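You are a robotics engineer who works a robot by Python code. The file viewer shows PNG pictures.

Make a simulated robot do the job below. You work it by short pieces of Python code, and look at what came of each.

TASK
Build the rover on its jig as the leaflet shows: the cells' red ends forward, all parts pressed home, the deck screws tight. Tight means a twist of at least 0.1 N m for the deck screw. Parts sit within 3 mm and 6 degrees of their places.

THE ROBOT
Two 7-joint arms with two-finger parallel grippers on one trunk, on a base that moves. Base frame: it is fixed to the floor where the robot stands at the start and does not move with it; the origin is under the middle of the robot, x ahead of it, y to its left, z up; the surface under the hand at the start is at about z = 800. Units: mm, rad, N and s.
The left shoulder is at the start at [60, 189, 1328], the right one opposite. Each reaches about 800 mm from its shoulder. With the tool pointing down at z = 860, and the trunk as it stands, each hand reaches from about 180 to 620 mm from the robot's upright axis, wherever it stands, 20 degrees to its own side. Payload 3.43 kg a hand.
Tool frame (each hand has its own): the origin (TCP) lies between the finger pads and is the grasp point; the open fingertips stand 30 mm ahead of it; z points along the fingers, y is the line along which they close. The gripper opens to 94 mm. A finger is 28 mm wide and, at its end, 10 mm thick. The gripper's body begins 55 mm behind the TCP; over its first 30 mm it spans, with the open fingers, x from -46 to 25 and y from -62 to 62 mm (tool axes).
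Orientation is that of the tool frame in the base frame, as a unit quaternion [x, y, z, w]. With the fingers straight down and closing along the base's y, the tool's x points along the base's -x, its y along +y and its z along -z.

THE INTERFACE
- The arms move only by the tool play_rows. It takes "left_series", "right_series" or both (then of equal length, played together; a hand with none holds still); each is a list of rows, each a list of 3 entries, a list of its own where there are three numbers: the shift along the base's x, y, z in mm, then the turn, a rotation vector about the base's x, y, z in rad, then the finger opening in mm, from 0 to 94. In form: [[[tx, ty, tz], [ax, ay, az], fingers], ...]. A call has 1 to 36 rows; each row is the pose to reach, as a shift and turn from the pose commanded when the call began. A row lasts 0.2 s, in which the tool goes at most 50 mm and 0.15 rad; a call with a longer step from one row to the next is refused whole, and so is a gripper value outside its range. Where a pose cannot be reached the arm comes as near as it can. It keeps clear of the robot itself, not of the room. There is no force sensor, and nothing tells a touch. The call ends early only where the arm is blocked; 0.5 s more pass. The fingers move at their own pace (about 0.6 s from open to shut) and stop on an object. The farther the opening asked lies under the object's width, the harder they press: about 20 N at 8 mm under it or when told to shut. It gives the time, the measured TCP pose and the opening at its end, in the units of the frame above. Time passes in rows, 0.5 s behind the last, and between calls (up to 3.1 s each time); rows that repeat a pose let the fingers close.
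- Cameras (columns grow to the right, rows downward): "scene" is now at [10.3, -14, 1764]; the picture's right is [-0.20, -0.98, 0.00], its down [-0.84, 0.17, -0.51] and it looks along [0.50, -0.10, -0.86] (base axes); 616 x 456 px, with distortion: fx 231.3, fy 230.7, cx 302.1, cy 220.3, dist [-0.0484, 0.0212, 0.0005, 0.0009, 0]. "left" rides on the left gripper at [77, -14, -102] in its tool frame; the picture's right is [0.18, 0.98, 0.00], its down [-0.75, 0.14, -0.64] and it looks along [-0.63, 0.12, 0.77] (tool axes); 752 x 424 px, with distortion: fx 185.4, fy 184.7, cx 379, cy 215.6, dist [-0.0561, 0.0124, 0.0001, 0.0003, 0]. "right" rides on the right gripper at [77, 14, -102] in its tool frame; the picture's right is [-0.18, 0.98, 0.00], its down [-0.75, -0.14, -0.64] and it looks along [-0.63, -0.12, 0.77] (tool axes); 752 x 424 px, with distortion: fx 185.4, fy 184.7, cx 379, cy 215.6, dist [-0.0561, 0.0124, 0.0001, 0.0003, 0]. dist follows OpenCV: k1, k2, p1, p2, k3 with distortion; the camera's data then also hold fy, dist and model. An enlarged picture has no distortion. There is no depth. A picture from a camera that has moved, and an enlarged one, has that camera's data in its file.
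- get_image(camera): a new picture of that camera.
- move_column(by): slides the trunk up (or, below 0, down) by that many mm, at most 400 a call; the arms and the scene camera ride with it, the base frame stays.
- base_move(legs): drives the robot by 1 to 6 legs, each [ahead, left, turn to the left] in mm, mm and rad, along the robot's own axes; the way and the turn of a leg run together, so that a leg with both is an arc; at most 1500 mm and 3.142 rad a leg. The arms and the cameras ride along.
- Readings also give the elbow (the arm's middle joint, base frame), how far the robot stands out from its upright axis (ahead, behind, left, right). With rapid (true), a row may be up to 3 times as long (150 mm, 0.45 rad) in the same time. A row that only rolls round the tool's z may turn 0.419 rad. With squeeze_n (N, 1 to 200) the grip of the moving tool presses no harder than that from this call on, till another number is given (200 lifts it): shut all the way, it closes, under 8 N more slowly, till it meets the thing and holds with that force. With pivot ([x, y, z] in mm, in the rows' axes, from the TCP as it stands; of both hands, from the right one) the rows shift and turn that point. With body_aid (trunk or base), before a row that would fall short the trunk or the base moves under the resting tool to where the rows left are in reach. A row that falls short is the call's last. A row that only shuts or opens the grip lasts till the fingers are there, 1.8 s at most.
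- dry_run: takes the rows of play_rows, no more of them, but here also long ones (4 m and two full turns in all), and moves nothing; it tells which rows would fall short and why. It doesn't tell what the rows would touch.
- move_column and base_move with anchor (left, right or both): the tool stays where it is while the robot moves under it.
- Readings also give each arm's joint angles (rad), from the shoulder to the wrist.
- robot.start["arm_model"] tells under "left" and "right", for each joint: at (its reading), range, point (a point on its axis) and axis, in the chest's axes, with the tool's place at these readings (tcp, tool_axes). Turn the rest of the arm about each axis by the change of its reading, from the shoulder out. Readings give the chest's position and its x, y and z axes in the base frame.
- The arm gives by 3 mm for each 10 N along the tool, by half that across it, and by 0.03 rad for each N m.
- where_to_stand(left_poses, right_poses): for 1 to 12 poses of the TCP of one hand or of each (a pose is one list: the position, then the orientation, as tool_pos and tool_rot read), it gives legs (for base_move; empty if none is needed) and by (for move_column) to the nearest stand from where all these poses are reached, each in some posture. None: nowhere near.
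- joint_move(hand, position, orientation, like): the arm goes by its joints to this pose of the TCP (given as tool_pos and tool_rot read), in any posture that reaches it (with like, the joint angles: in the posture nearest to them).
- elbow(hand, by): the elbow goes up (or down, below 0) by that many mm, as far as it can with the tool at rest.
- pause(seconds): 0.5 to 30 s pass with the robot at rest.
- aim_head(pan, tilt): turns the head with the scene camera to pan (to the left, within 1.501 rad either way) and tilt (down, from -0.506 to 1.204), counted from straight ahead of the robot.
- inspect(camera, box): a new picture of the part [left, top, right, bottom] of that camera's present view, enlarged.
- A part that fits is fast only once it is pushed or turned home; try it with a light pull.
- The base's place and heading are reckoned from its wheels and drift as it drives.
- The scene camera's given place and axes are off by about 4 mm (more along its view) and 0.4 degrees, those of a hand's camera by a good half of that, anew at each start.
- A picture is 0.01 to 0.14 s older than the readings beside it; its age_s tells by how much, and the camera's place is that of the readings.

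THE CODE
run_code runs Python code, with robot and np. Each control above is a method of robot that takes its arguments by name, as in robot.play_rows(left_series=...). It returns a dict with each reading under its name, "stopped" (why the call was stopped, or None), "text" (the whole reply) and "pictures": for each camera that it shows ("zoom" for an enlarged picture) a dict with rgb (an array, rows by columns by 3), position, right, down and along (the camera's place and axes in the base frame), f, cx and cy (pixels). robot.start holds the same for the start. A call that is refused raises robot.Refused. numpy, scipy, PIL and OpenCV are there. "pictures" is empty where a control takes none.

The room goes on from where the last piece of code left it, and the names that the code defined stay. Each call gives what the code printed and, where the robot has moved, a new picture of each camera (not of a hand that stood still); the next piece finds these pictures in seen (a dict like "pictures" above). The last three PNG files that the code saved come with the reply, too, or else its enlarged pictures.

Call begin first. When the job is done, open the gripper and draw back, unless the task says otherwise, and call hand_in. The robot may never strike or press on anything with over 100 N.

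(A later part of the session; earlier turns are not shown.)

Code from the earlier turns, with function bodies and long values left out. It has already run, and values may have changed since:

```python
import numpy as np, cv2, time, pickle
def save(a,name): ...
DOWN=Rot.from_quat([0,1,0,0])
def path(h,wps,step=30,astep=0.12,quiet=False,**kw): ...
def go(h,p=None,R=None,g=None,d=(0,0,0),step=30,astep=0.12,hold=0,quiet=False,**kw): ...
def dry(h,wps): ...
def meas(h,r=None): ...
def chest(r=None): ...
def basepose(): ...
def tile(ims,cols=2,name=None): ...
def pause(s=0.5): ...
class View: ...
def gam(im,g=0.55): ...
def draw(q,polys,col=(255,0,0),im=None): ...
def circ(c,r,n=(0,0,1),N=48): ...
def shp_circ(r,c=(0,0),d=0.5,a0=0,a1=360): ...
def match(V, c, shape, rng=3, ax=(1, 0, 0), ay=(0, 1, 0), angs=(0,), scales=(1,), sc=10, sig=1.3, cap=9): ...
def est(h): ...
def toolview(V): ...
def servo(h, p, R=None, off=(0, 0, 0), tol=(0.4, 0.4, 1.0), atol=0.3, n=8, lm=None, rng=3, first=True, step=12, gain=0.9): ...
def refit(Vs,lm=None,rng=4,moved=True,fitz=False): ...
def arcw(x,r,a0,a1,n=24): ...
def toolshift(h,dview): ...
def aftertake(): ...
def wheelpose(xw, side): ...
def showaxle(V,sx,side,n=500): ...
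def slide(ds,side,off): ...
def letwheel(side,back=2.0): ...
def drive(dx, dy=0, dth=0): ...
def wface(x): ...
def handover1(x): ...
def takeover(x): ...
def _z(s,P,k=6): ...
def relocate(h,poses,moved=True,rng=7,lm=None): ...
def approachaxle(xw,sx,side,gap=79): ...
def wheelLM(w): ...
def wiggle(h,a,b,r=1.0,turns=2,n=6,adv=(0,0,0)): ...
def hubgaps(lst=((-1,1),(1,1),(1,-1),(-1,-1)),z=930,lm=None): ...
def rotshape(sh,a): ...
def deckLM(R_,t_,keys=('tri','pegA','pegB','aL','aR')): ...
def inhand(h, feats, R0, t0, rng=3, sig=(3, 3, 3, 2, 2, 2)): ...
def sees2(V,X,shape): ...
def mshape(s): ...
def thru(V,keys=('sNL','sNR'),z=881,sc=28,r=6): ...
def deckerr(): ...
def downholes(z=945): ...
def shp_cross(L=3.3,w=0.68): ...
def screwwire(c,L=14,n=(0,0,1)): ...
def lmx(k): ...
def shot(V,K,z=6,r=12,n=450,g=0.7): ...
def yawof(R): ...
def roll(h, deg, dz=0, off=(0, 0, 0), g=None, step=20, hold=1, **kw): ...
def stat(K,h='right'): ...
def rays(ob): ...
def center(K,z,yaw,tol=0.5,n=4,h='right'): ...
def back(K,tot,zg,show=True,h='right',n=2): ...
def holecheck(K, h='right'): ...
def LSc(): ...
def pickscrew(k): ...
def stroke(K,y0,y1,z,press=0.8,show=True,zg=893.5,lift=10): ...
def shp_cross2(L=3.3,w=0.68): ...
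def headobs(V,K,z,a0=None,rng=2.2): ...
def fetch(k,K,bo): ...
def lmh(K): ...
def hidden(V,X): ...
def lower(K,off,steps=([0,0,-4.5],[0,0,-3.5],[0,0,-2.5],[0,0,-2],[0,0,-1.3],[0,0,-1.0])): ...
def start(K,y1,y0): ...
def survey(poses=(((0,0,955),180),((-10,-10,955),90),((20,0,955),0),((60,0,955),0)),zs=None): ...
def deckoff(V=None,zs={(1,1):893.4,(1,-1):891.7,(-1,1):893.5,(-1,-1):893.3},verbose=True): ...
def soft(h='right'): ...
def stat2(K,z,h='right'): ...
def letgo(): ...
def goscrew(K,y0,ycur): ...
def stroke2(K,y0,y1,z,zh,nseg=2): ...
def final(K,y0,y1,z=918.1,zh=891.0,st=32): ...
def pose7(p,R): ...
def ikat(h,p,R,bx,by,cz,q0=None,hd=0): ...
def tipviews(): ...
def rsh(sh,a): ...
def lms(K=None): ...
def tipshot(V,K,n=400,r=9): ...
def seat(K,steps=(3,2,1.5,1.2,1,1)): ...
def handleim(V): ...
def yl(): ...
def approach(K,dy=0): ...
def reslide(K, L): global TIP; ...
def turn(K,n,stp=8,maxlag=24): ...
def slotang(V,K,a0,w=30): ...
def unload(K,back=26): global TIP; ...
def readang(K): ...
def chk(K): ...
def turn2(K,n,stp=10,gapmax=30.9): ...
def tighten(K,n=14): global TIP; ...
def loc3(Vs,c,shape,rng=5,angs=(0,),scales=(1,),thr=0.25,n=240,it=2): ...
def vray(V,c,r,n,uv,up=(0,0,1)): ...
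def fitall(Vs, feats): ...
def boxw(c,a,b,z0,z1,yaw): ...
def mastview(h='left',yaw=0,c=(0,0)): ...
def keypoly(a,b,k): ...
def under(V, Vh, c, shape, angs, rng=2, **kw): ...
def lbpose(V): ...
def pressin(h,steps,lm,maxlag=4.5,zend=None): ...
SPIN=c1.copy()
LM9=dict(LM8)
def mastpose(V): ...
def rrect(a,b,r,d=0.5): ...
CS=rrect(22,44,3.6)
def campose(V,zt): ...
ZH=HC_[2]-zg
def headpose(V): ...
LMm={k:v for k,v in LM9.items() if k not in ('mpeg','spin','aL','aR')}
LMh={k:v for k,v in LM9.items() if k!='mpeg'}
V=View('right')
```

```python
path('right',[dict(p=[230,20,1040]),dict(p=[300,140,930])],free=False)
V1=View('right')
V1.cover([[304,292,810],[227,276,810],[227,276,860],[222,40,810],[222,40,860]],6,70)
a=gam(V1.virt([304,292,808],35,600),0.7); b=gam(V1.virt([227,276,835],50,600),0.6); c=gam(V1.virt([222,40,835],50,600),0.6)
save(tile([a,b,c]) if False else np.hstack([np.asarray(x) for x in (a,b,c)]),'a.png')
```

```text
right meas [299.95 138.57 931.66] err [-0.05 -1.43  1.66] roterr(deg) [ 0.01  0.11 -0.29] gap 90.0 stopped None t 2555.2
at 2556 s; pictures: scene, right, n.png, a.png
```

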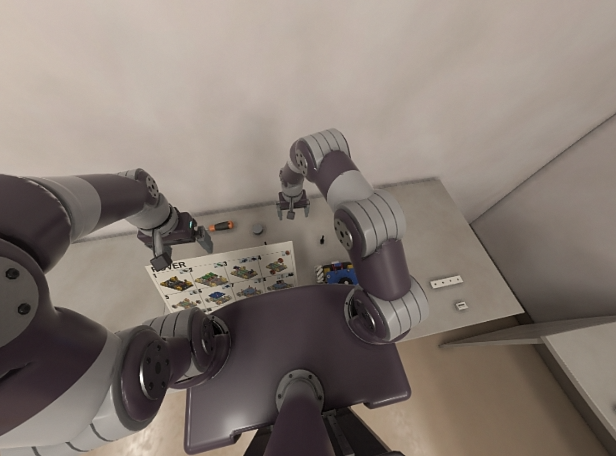

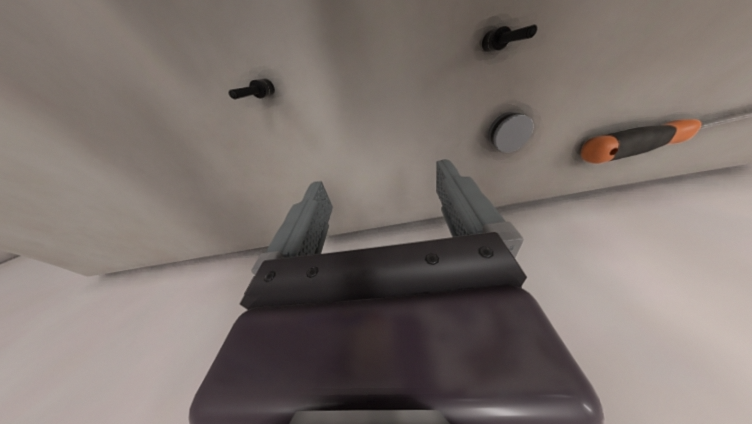

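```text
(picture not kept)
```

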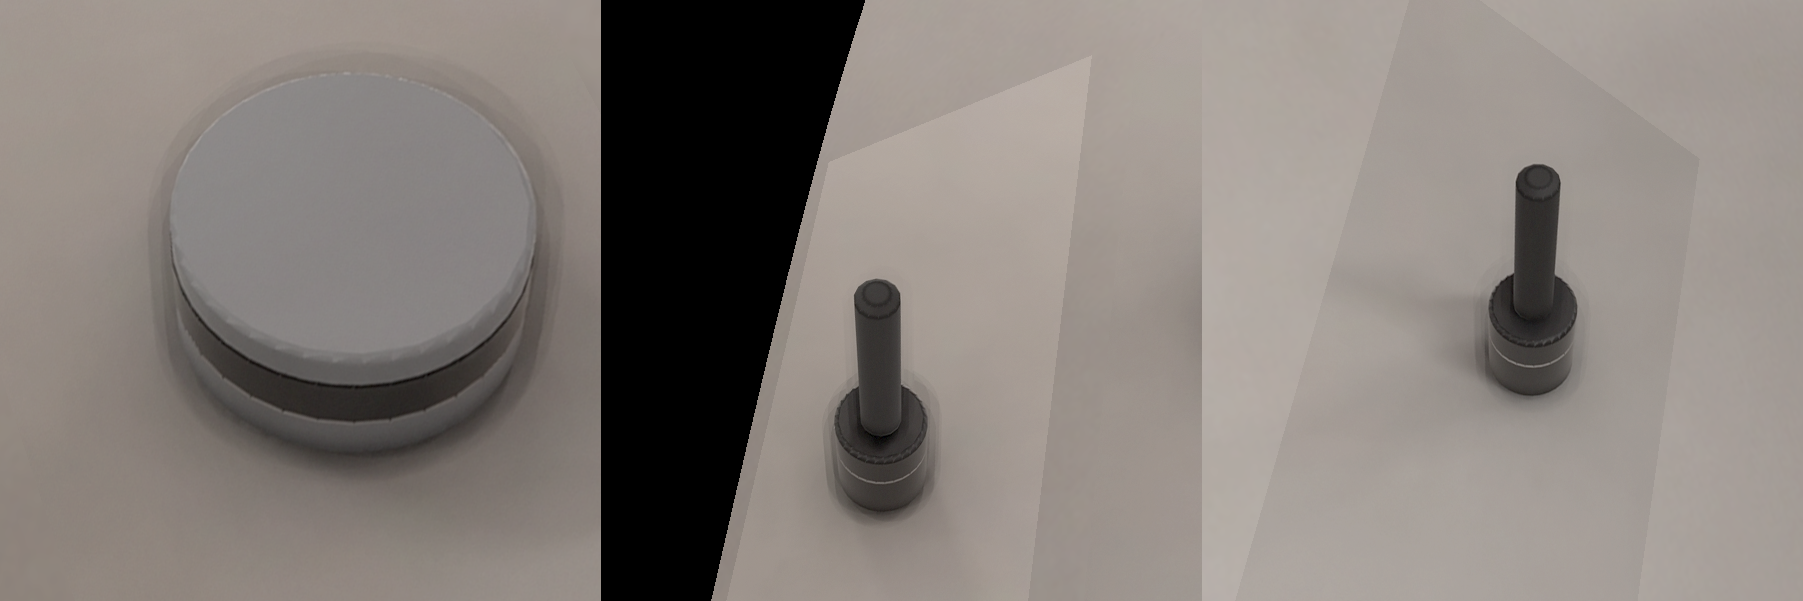

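```python
go('right',p=[330,150,860],free=False)
V2=View('right')
V2.cover([[304,292,810],[222,282,810],[222,282,860],[222,40,810],[222,40,860]],6,70)
a=gam(V2.virt([304,292,808],35,600),0.7); b=gam(V2.virt([222,282,830],45,600),0.6); c=gam(V2.virt([222,40,830],45,600),0.6)
save(np.hstack([np.asarray(x) for x in (a,b,c)]),'a.png')
path('right',[dict(p=[330,160,900]),dict(p=[305,288,890])],free=False)
V3=View('right')
V3.cover([[304+x,292+y,810] for x in (-15,15) for y in (-15,15)],6,70)
save(gam(V3.virt([304,292,808],35,600),0.7),'b.png')
```

```text
right meas [328.97 148.27 858.76] err [-1.03 -1.73 -1.24] roterr(deg) [ 0.01  0.11 -0.29] gap 90.0 stopped None t 2556.9
right meas [305.2  287.93 887.36] err [ 0.2  -0.07 -2.64] roterr(deg) [-0.11  0.01 -0.29] gap 90.0 stopped None t 2559.3
at 2560 s; pictures: scene, right, a.png, n.png, b.png
```

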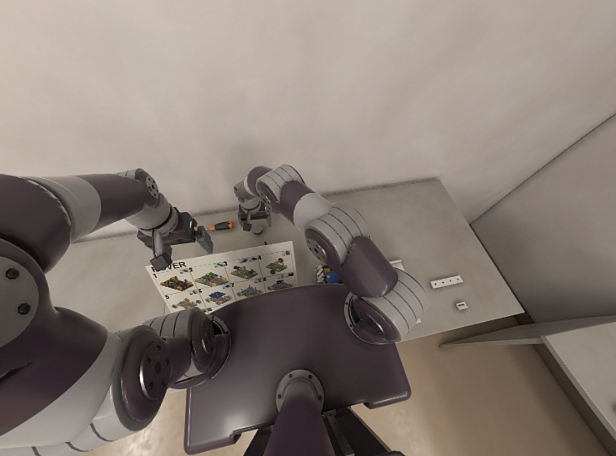

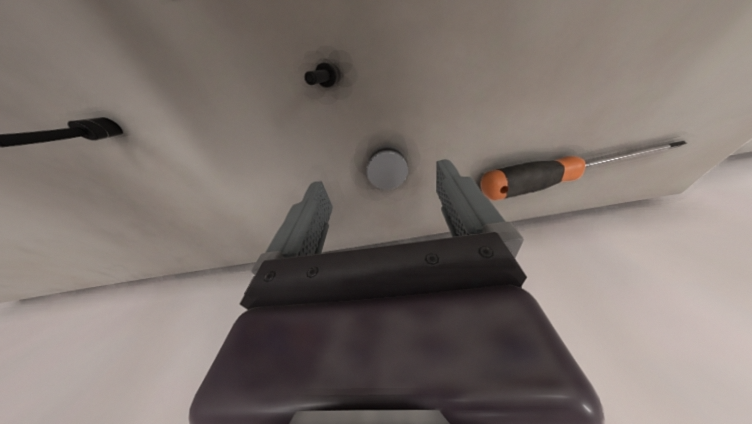

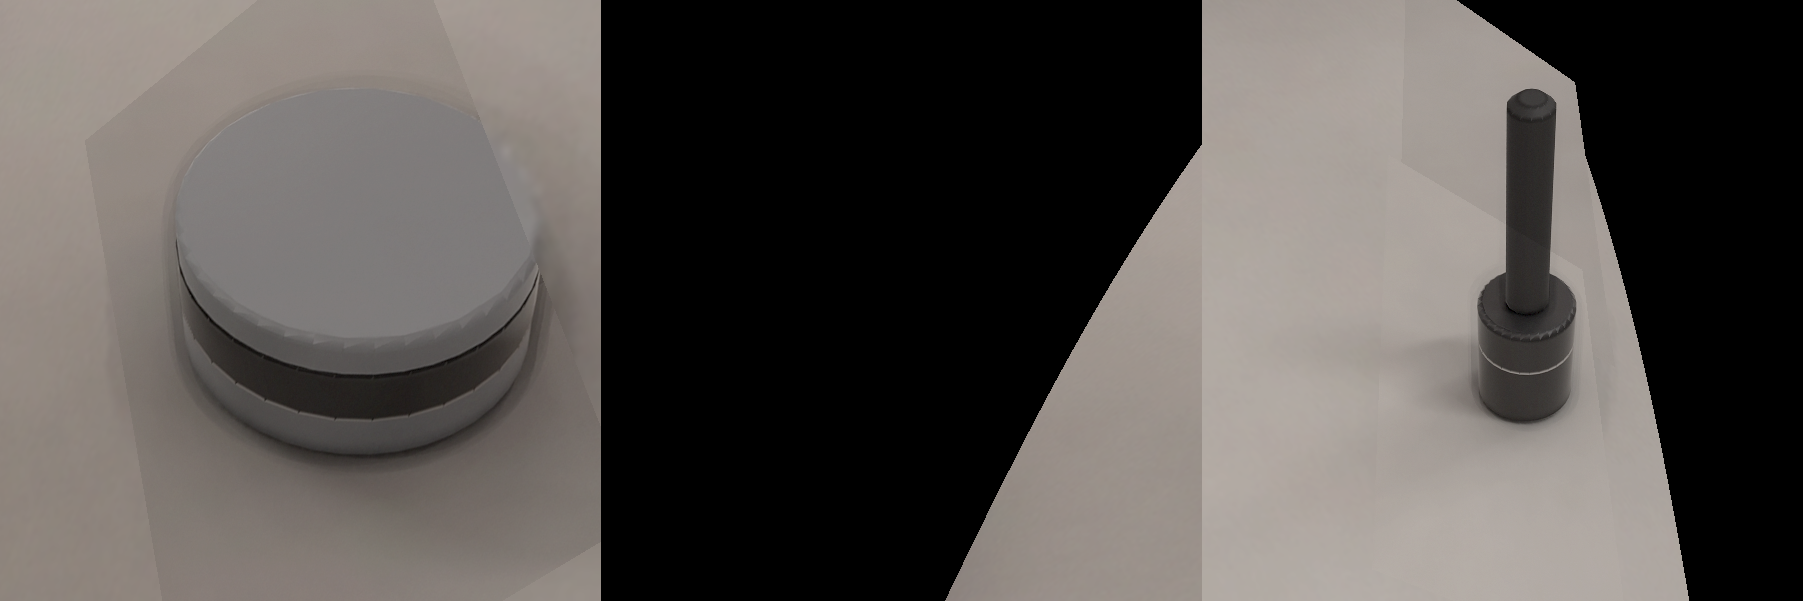

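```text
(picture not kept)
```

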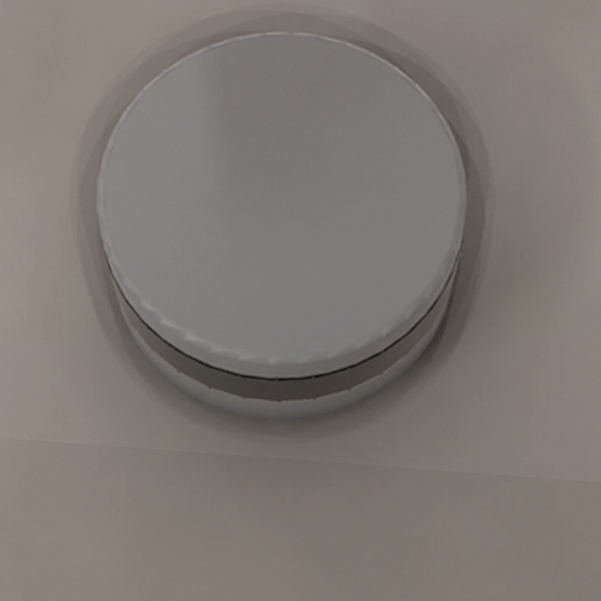

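```python
c=[304,292,808]
ob=[vray(V1,c,35,600,(353.5,219)),vray(V2,c,35,600,(358.5,219.5)),vray(V3,c,35,600,(282.5,198))]
print(rays(ob))
# antenna 1 top centre, and base shoulder centre
A1t=rays([vray(V1,[222,40,835],50,600,(1538-1202,180)),vray(V2,[222,40,830],45,600,(1532-1202,99))]); print('a1 top',A1t)
A1s=rays([vray(V1,[222,40,835],50,600,(1533-1202,308)),vray(V2,[222,40,830],45,600,(1527-1202,304))]); print('a1 shoulder',A1s)
V3.cover([[222,282,810],[222,282,850]],6,70)
save(gam(V3.virt([222,282,830],40,600),0.6),'b.png')
```

```text
[311.89 292.95 817.67]
a1 top [216.53  34.56 862.26]
a1 shoulder [216.5   34.2  821.81]
at 2560 s; pictures: b.png
```

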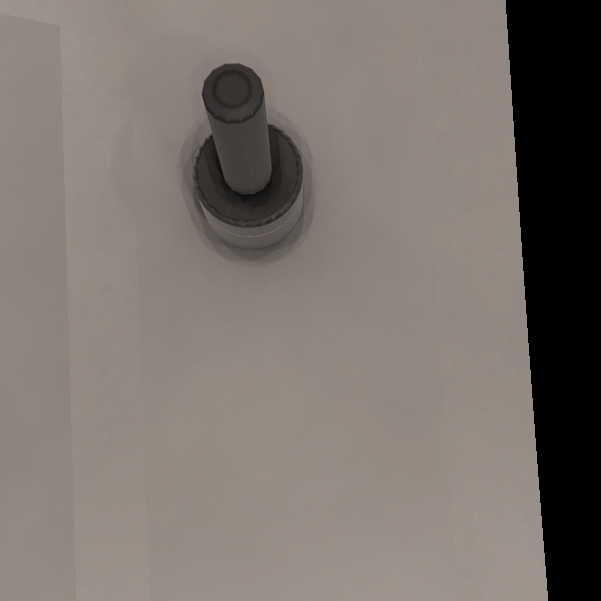

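```python
A2t=rays([vray(V1,[227,276,835],50,600,(877-601,293)),vray(V3,[222,282,830],40,600,(232,89))]); print('a2 top',A2t)
A2s=rays([vray(V1,[227,276,835],50,600,(881-601,423)),vray(V3,[222,282,830],40,600,(248,174))]); print('a2 sh',A2s)
HP=np.array([311.9,292.95,817.7])
ims=[]
for Vv in (V1,V2,V3):
    q=Vv.virt(HP-[0,0,9],30,600)
    ims.append(np.asarray(draw(q,[circ(HP,21),circ(HP-[0,0,18.7],21)],im=gam(q,0.7))))
save(np.hstack(ims),'a.png')
```

```text
a2 top [223.76 261.19 860.91]
a2 sh [223.81 261.18 819.27]
at 2560 s; pictures: a.png
```

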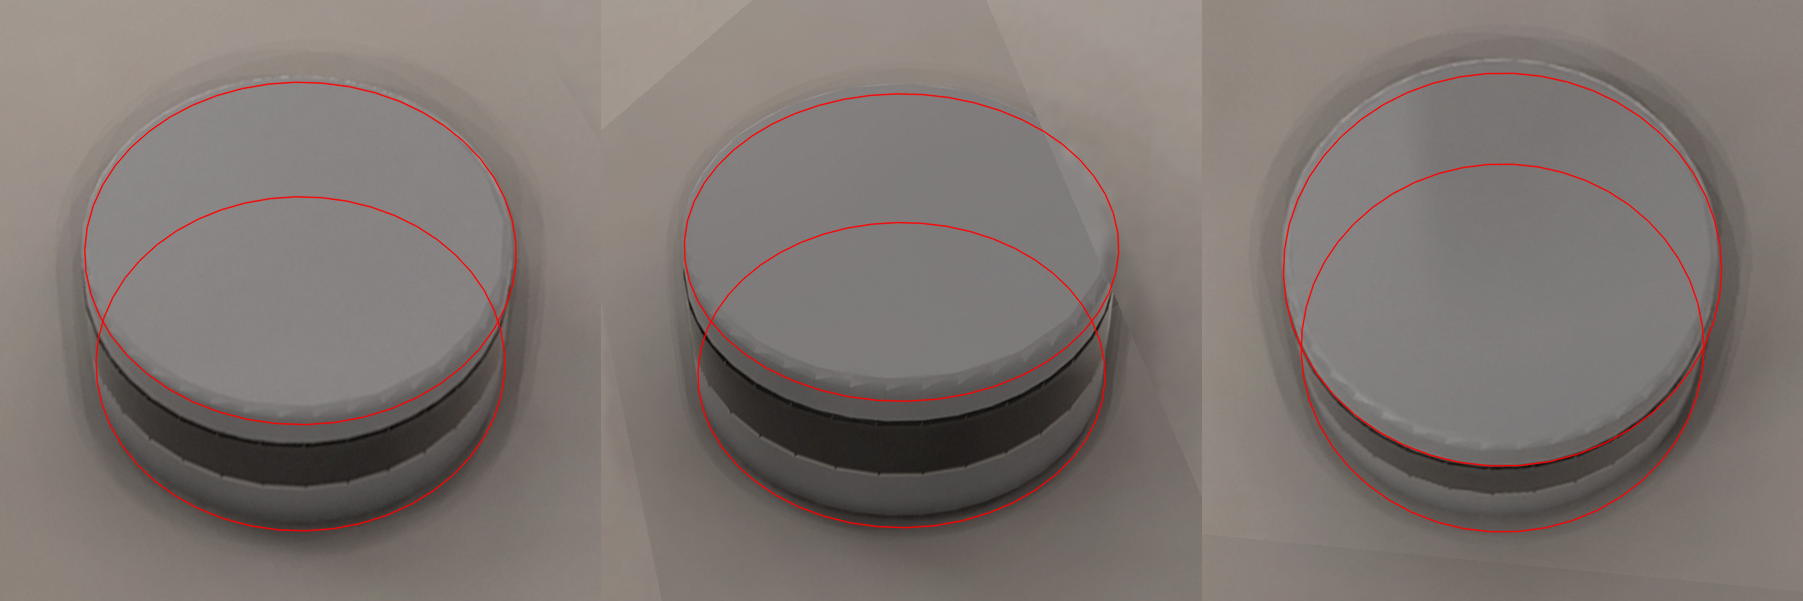

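```python
HP=np.array([312.4,293.0,819.5])
go('right',p=[HP[0],HP[1],860],g=62,step=15,free=False)
go('right',p=[HP[0],HP[1],836],step=8,free=False)
V=View('right')
print(V.p,V.gap)
V.cover([V.p+V.R.apply([x,y,20]) for x in (-10,15) for y in (-12,12)],6,70); U=toolview(V)
zt=V.p[2]-819.5
Pt=V.R.inv().apply(HP-V.p); print('expected in tool',Pt)
q=U.virt([0,0,-25],40,800)
print(ZH)
save(draw(q,[circ(np.array([0,0,-zt]),21),circ(np.array([0,0,-zt-20]),21)],im=gam(q,0.6)),'a.png')
```

```text
right meas [312.59 292.65 860.36] err [ 0.19 -0.35  0.36] roterr(deg) [-0.   0.  -0.4] gap 61.4 stopped None t 2561.1
right meas [310.88 291.78 835.46] err [-1.52 -1.22 -0.54] roterr(deg) [ 0.01  0.11 -0.4 ] gap 61.4 stopped None t 2562.1
[310.9  292.17 835.98] 61.4
expected in tool [-1.57  0.81 16.47]
-16.642581701076892
at 2563 s; pictures: scene, right, n.png, a.png
```

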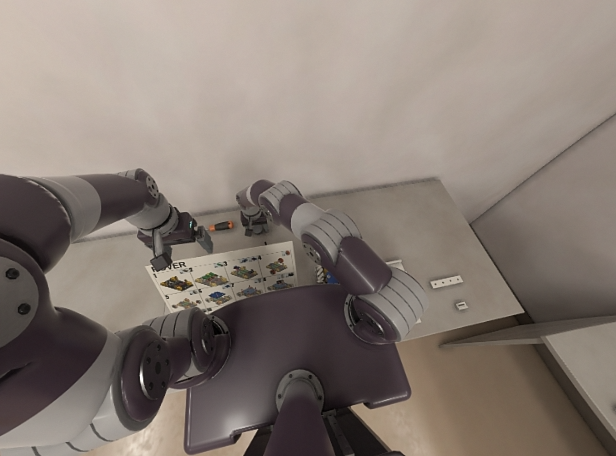

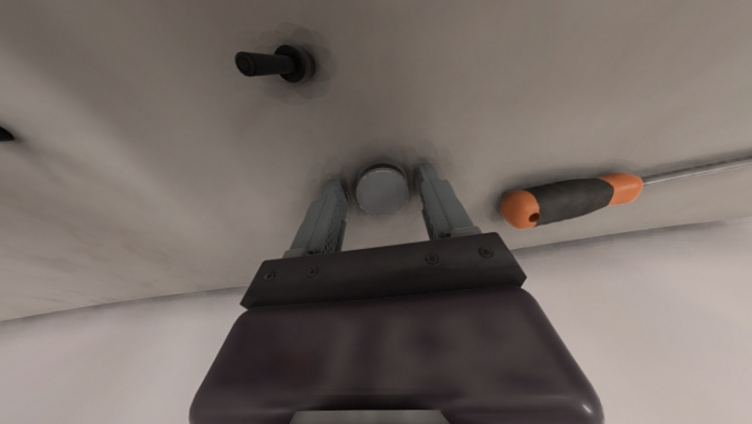

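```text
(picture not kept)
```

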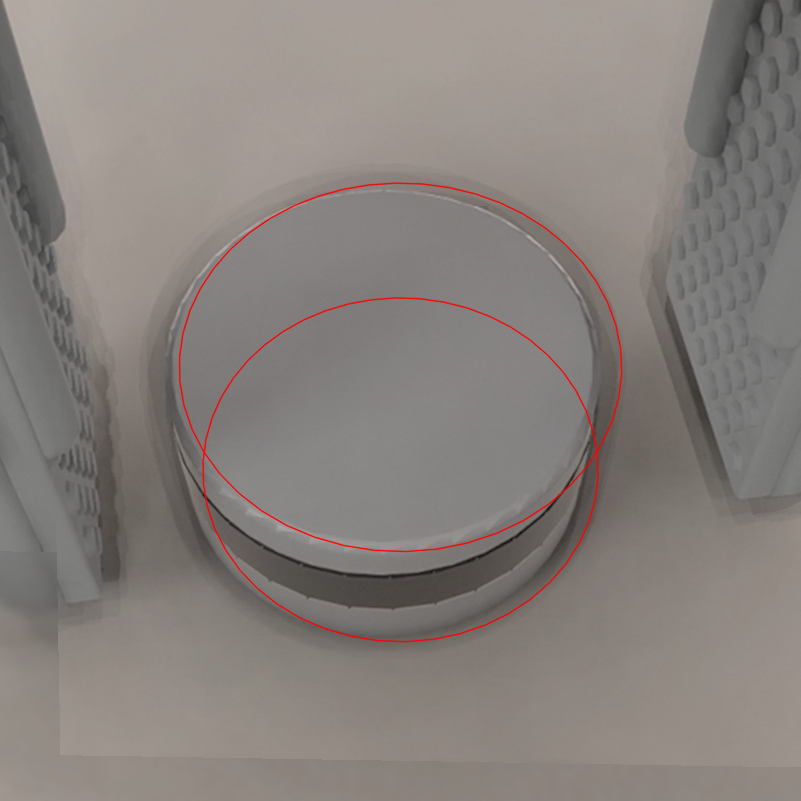

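```python
go('right',d=[1.0,1.8,-4.0],step=4,free=False)
print(soft('right'))
def headview(V,zt,r=21,c=(0,0)):
    V.cover([V.p+V.R.apply([x,y,20]) for x in (-10,15) for y in (-12,12)],6,70); U=toolview(V)
    q=U.virt([0,0,-22],33,660)
    return draw(q,[circ(np.array([c[0],c[1],-zt]),r),circ(np.array([c[0],c[1],-zt-18.5]),r)],im=gam(q,0.6))
V=View('right'); print(V.p,V.gap)
i0=headview(V,14.5)
go('right',d=[0,0,6],step=3,free=False)
V=View('right'); print(V.p,V.gap)
i1=headview(V,14.5)
pause(8)
V=View('right'); print(V.p,V.gap)
i2=headview(V,14.5)
save(np.hstack([np.asarray(x) for x in (i0,i1,i2)]),'a.png')
```

```text
right meas [311.95 292.99 831.56] err [-1.45 -1.81 -0.44] roterr(deg) [-0.   0.  -0.4] gap 61.4 stopped None t 2563.2
(41.5, 41.1)
[312.23 293.64 831.56] 41.1
right meas [313.25 294.87 837.96] err [-0.15  0.07 -0.04] roterr(deg) [-0.1   0.13 -0.29] gap 41.1 stopped None t 2567.6
[312.51 294.77 837.76] 41.1
[312.56 294.76 837.76] 41.1
at 2577 s; pictures: scene, right, n.png, a.png
```

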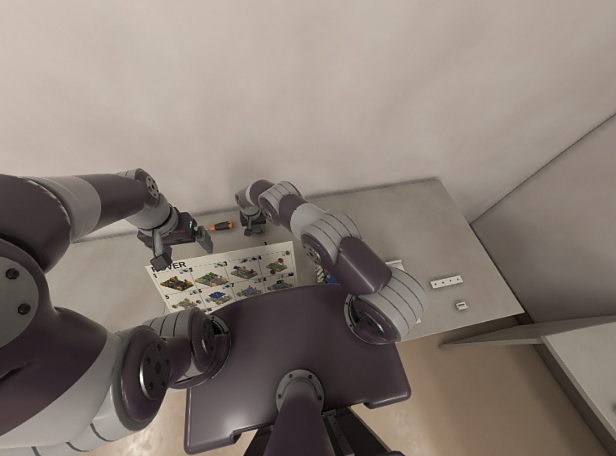

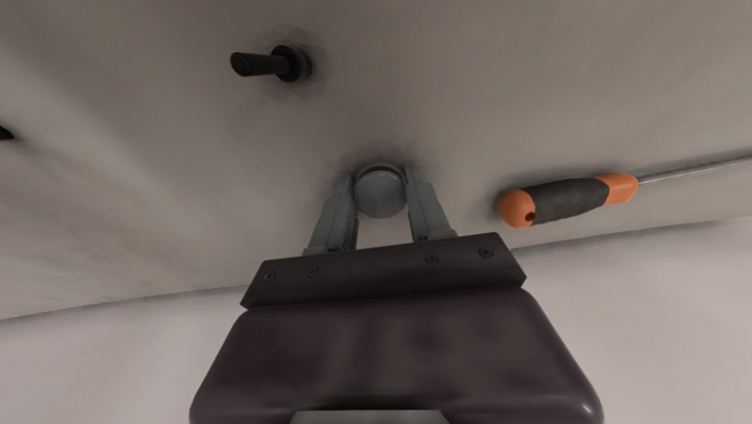

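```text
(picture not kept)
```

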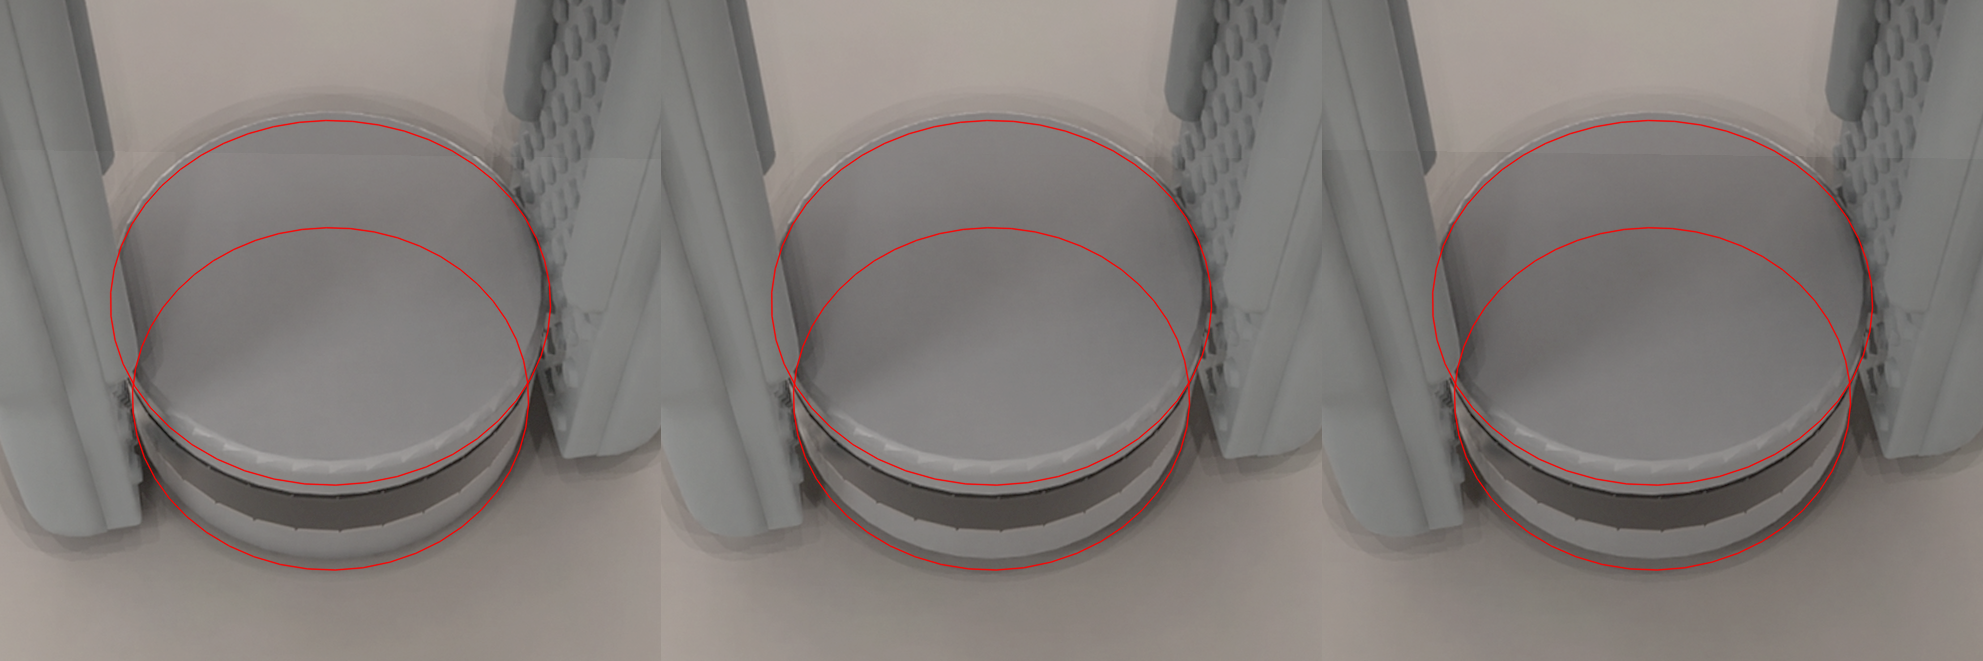

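```python
ims=[]
for p in ([312,230,842],[312,120,842],[300,-60,842]):
    go('right',p=p,step=10,free=False)
    V=View('right'); print(V.p,V.gap)
    ims.append(np.asarray(headview(V,14.5)))
    if V.gap<40: break
save(np.hstack(ims),'a.png')
```

```text
right meas [309.79 226.89 842.36] err [-2.21 -3.11  0.36] roterr(deg) [ 0.01  0.11 -0.29] gap 41.1 stopped None t 2578.3
[309.9  227.75 842.3 ] 41.1
right meas [310.42 117.35 840.26] err [-1.58 -2.65 -1.74] roterr(deg) [ 0.01  0.11 -0.29] gap 41.1 stopped None t 2581.6
[310.64 117.28 840.95] 41.1
right meas [297.96 -62.79 843.26] err [-2.04 -2.79  1.26] roterr(deg) [ 0.01  0.11 -0.29] gap 41.1 stopped None t 2586.8
[298.32 -62.47 843.57] 41.1
at 2587 s; pictures: scene, right, n.png, a.png
```

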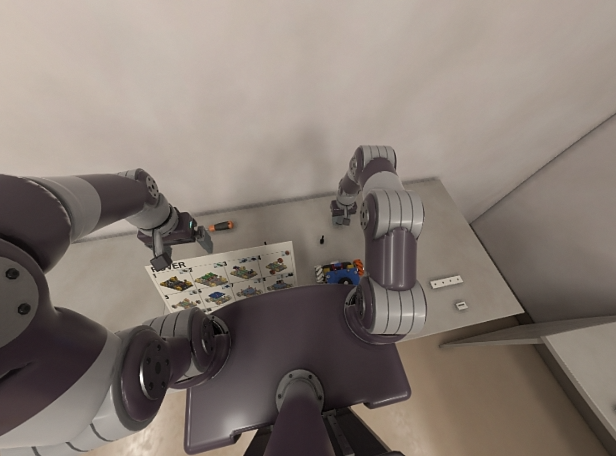

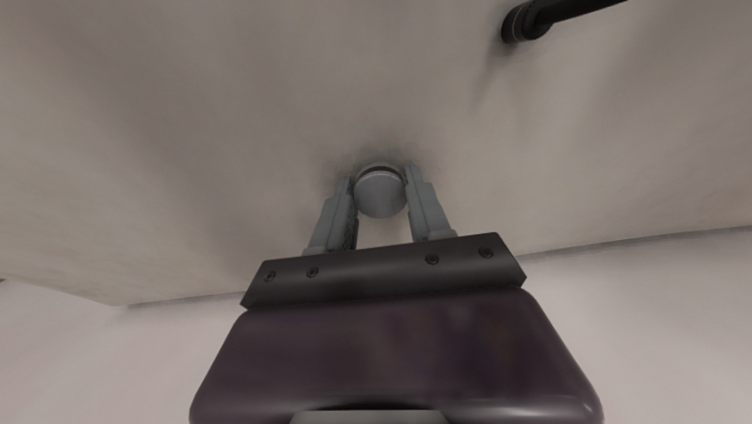

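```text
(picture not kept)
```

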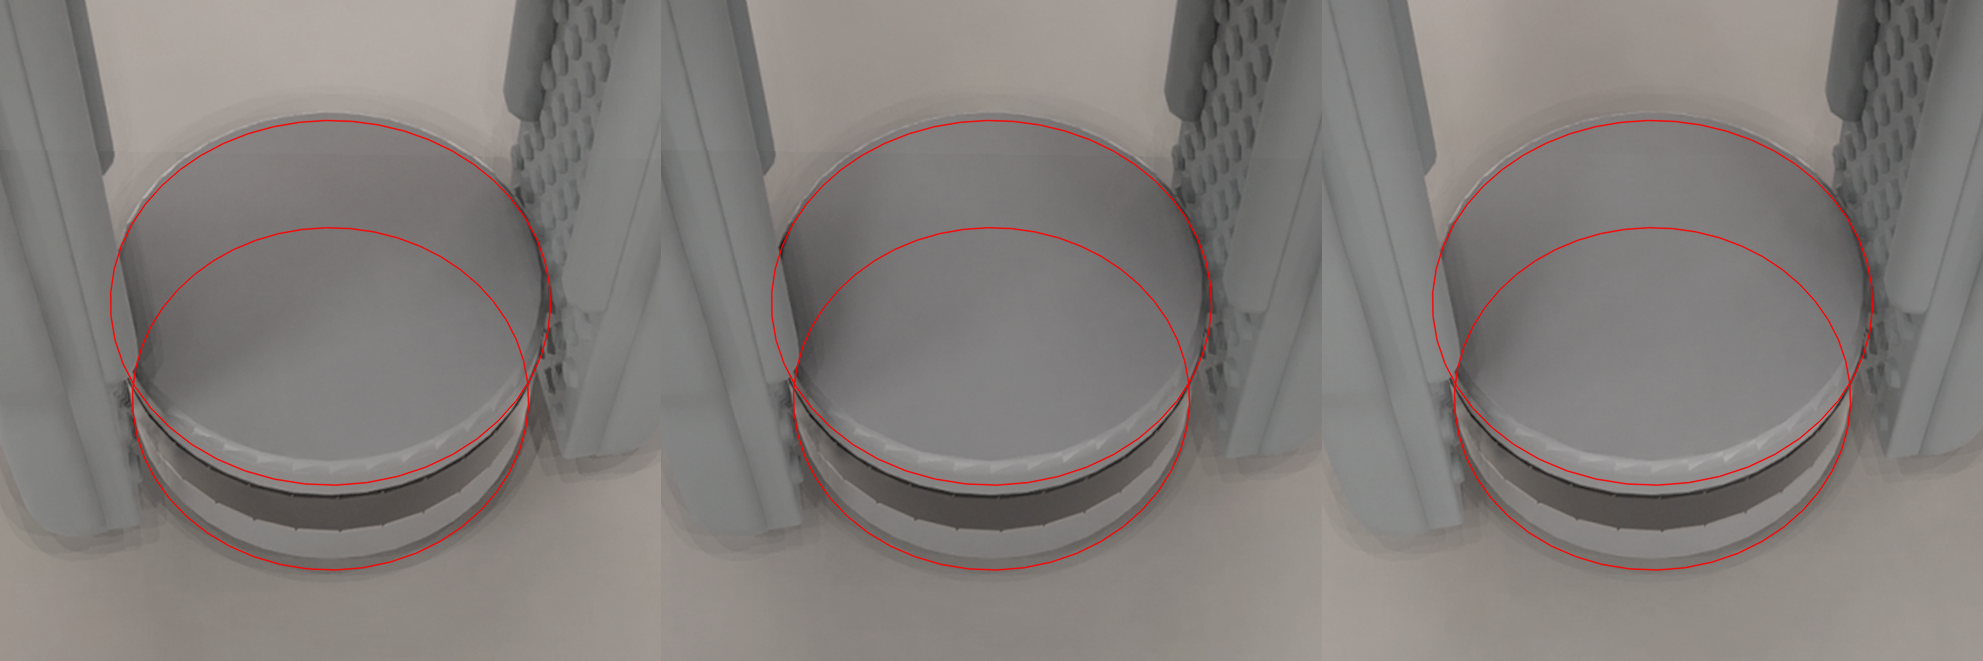

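```python
go('right',p=[305,-70,846],step=10,free=False,quiet=True)
drive(-115,0,0)
V=View('right'); print(V.p,V.gap)
save(headview(V,14.5),'a.png')
print(dry('right',[dict(p=[150,-40,960]),dict(p=[6,0,960]),dict(p=[6,0,930])]))
```

```text
drive None (array([-304.11,  200.75]), np.float64(0.03679575129678492)) [ -34.9   417.82 1186.56] [189.33 -67.99 846.26]
[189.7  -67.81 846.39] 41.1
every row is in reach
{'stopped': None, 'text': 'every row is in reach', 'every row is in reach': '', 'pictures': {}}
at 2590 s; pictures: scene, right, left, n.png, a.png
```

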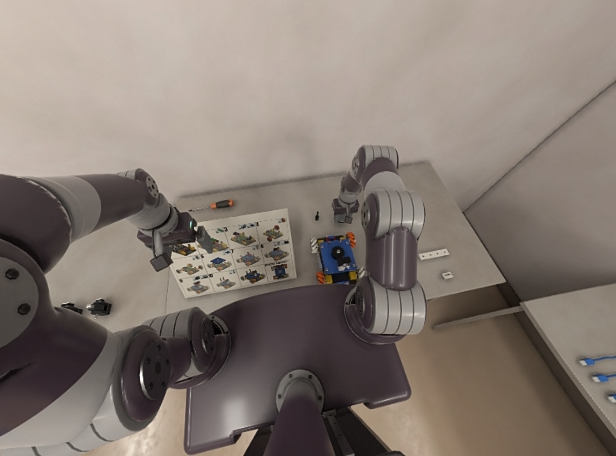

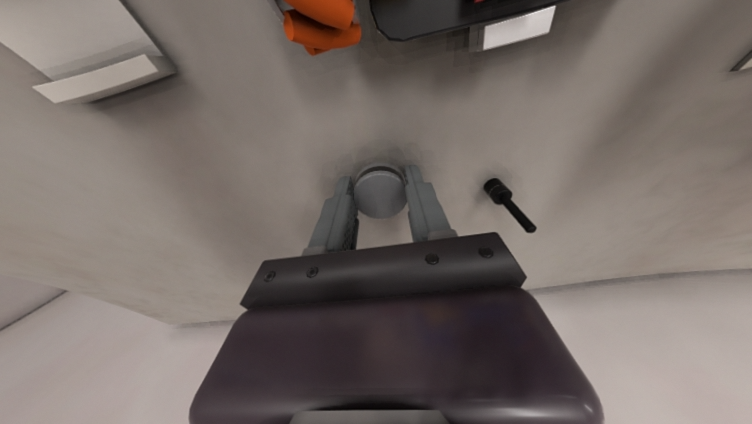

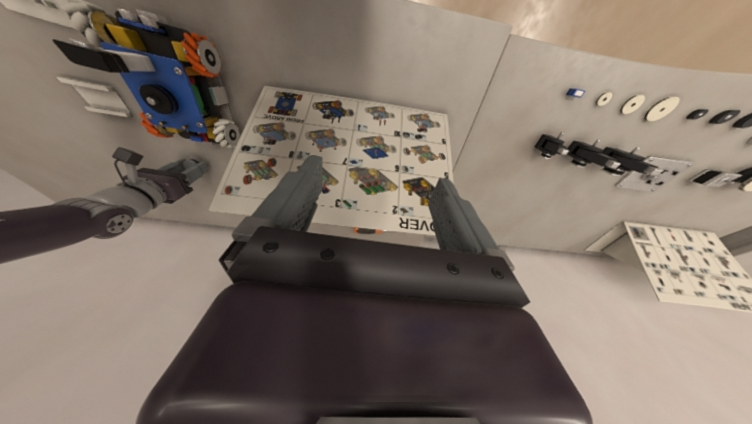

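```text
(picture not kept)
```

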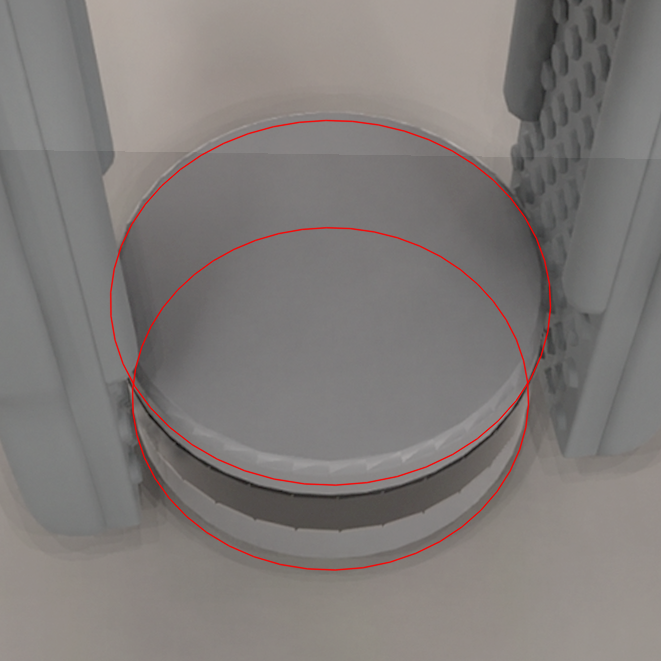

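```python
path('right',[dict(p=[185,-60,962]),dict(p=[60,0,962])],step=12,free=False)
V=View('right'); print(V.p,V.gap)
refit([V],lm=LMh,rng=10)
save(headview(V,14.5),'a.png')
print(est('right')[0])
```

```text
right meas [ 59.59   0.93 963.66] err [-0.41  0.93  1.66] roterr(deg) [-0.01 -0.11 -0.  ] gap 41.1 stopped None t 2595.1
[ 60.06   1.41 963.32] 41.1
refit yaw 0.14 t [0.03 2.12 0.  ] res [0.1  0.31 0.36 0.23 0.14 0.33 0.01] [['tri', 'aL', 'aR', 'S1-1', 'S-1-1', 'S11', 'spin']]
[ 60.06  -0.92 963.26]
at 2596 s; pictures: scene, right, n.png, a.png
```

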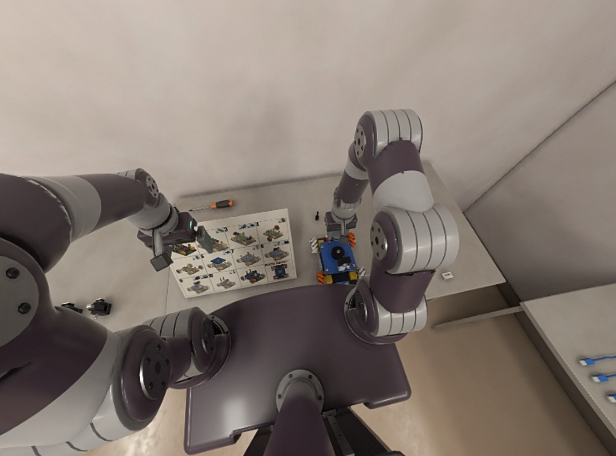

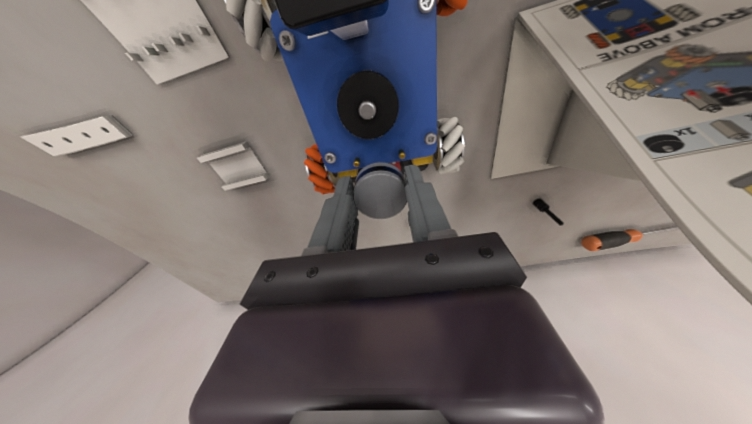

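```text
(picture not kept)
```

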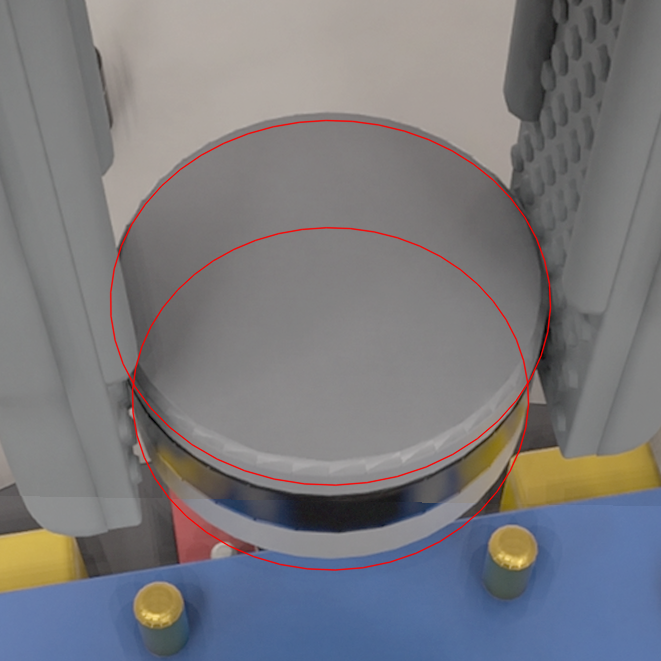

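```python
go('right',p=[10,0,956],R=DOWN,step=10,free=False)
V=servo('right',SPIN+np.array([0,0,3.0]),DOWN,off=(-0.5,0.2,32.5),lm=LMm)
print(V.p,V.gap, np.degrees((V.R*DOWN.inv()).as_rotvec()))
V.cover([[6+x,y,905] for x in (-25,15) for y in (-15,15)],6,70)
q=V.virt([4,0,912],45,800)
B=V.p+V.R.apply([-0.5,0.2,32.5])
save(draw(q,[circ(B,21),circ(np.array([SPIN[0],SPIN[1],903.9]),23),circ(SPIN,6)],im=gam(q,0.6)),'a.png')
```

```text
right meas [ 11.08   1.73 953.86] err [ 1.08  1.73 -2.14] roterr(deg) [0.01 0.11 0.15] gap 41.1 stopped None t 2597.9
servo 3 err [-0.17  0.38  0.51] rot [-0.14  0.05 -0.12] tcp [  5.6   -0.01 950.15] loc {'tri': 0.1, 'S-11': 0.56, 'S-1-1': 0.31} gap 41.1
[  5.6   -0.01 950.15] 41.1 [-0.14  0.05 -0.12]
at 2602 s; pictures: scene, right, n.png, a.png
```

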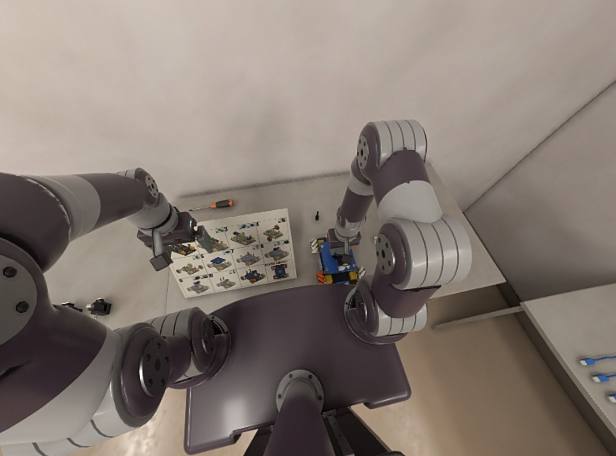

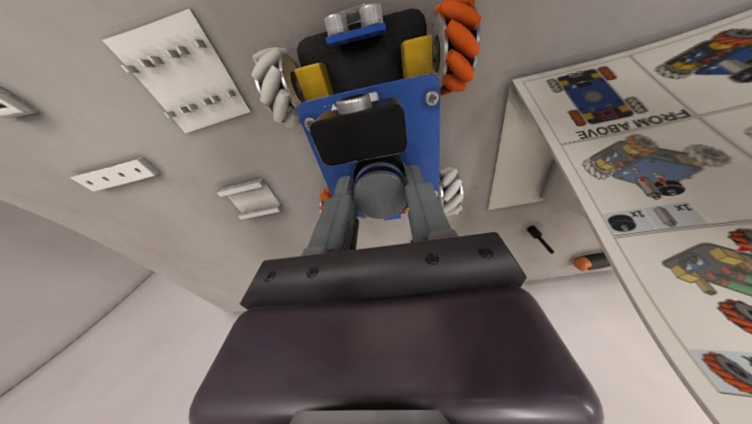

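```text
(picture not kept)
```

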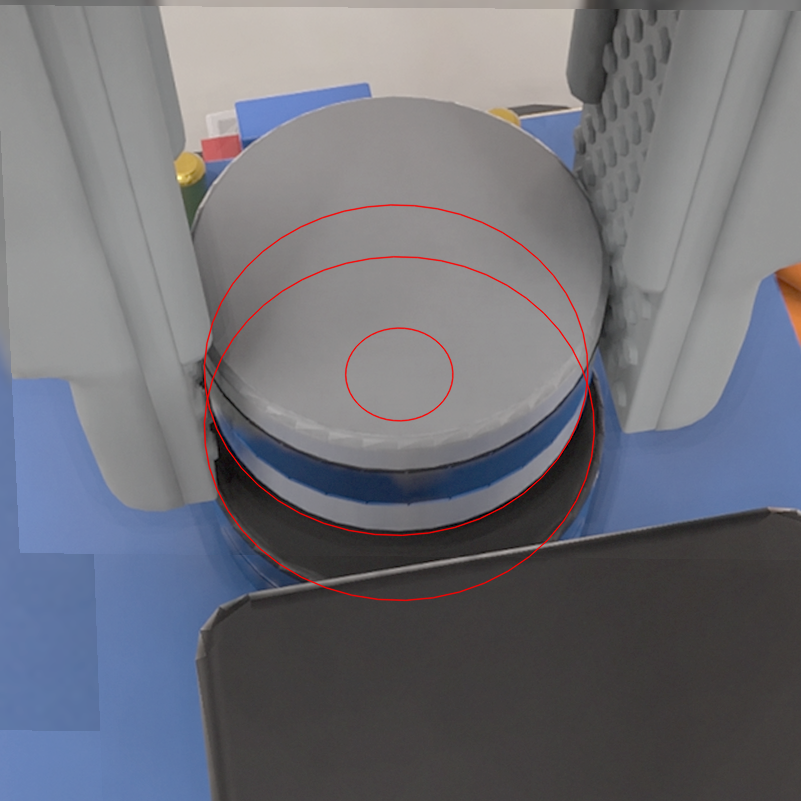

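```python
print({k:(np.round(v[0],2)) for k,v in LM9.items()})
for r in (22.5,23,23.5):
    P,a,s_,sc,im=match(V,[SPIN[0],SPIN[1],903.9],shp_circ(r),2.5); print(r,P,sc)
V.cover([[-47.5+x,y,962] for x in (-10,10) for y in (-18,18)],6,70)
P,a,s_,sc,im=match(V,[-47.6,-0.2,962.5],CS,3,angs=np.arange(-3,3.1,0.5),scales=(0.97,0.98,0.99,1,1.01)); print('cam',P,a,s_,sc)
q=V.virt([0,0,905],30,900)
save(draw(q,[circ(np.array([SPIN[0],SPIN[1],903.9]),23)],im=gam(q,0.5)),'a.png')
print(meas('right')[0], V.p)
```

```text
{'tri': array([-47.67, -26.01, 887.45]), 'aL': array([ 52.11,  21.8 , 897.88]), 'aR': array([ 52.14, -22.04, 897.82]), 'S1-1': array([ 44.37, -48.27, 890.85]), 'S-11': array([-45.46,  49.43, 890.85]), 'S-1-1': array([-45.37, -48.28, 890.85]), 'S11': array([ 44.28,  49.48, 890.85]), 'spin': array([  6.24,  -0.27, 914.14]), 'mpeg': array([-47.43,  -0.31, 947.39])}
22.5 [  5.14  -1.27 903.9 ] 0.1475449949502945
23 [  5.53  -0.95 903.9 ] 0.17192593216896057
23.5 [  5.8   -0.54 903.9 ] 0.17396150529384613
cam [-47.62  -0.31 962.5 ] 0.0 0.99 0.5799615383148193
[  5.64   1.12 950.06] [  5.6   -0.01 950.15]
at 2602 s; pictures: a.png
```

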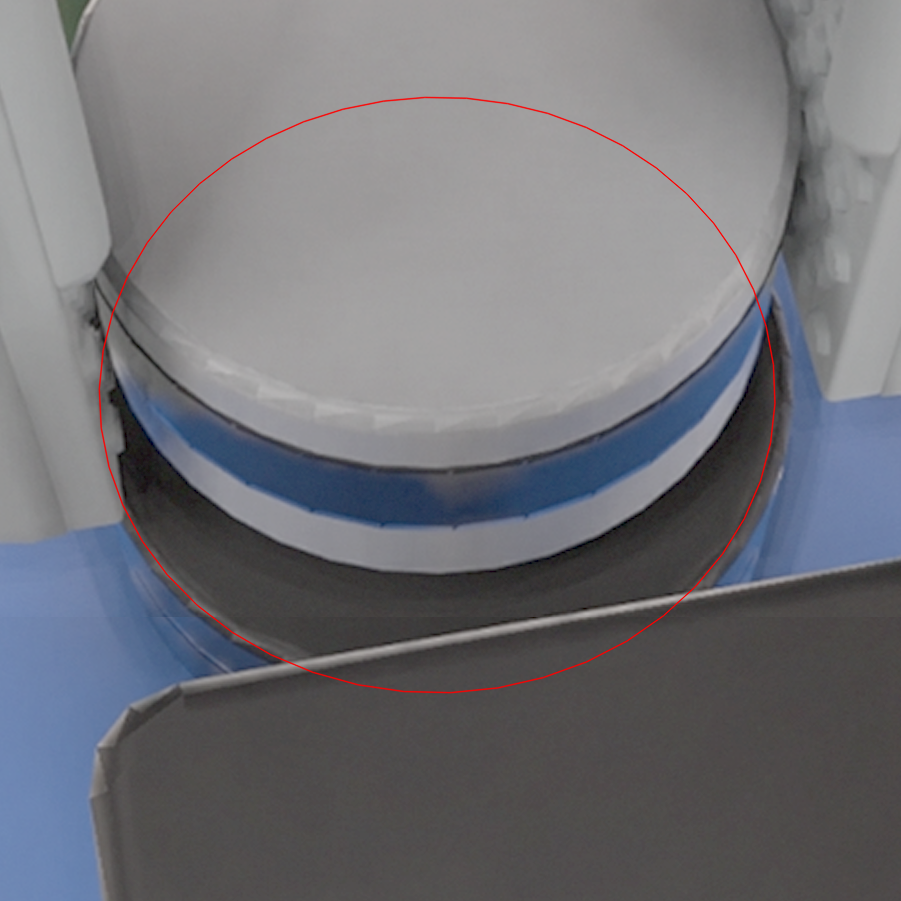

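```python
V=servo('right',SPIN+np.array([-0.2,-0.35,2.0]),DOWN,off=(-0.5,0.2,32.5),lm=LMm,tol=(0.35,0.3,1.0))
V=pressin('right',(2.5,2,2),LMm,maxlag=2.5)
save(headview(V,14.5),'a.png')
```

```text
servo 2 err [0.25 0.06 0.41] rot [ 0.06  0.04 -0.22] tcp [  5.81  -0.79 949.05] loc {'tri': 0.27, 'S-11': 0.56, 'S-1-1': 0.34} gap 41.1
  cmd [  5.81  -0.79 946.55] at [  7.52   1.48 943.22] lag -3.3 side [ 1.71  2.27 -0.  ] rot [ 0.14 -0.02  1.13] gap 41.1
  cmd [  5.81  -0.79 944.55] at [  5.49  -0.62 946.1 ] lag 1.6 side [-0.32  0.17 -0.  ] rot [ 0.28 -0.16  0.03] gap 41.1
  cmd [  5.81  -0.79 942.55] at [  6.29  -0.3  946.72] lag 4.2 side [ 0.47  0.49 -0.  ] rot [ 0.38 -0.09  1.02] gap 41.1
at 2609 s; pictures: scene, right, n.png, a.png
```

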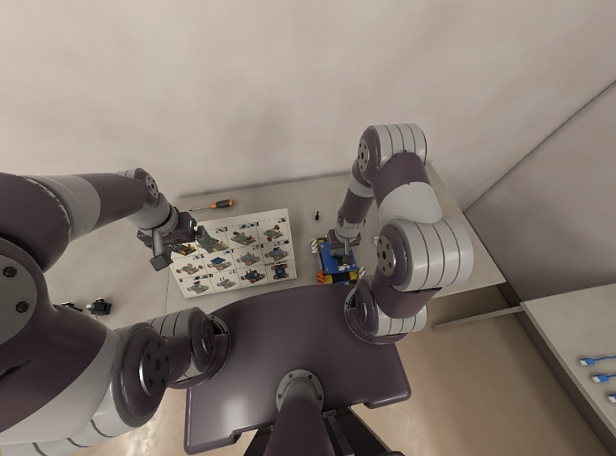

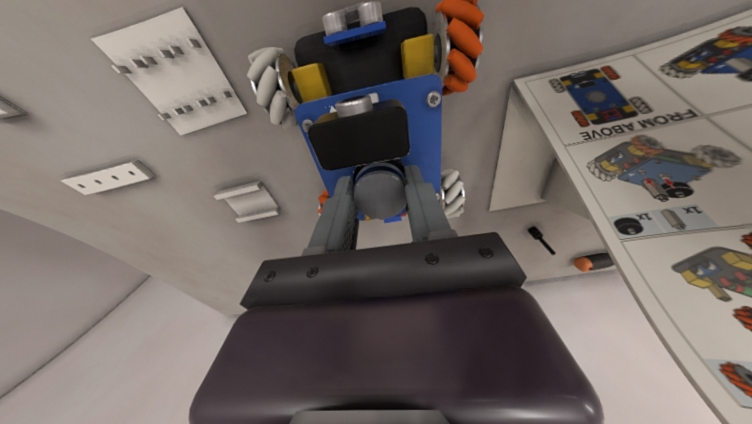

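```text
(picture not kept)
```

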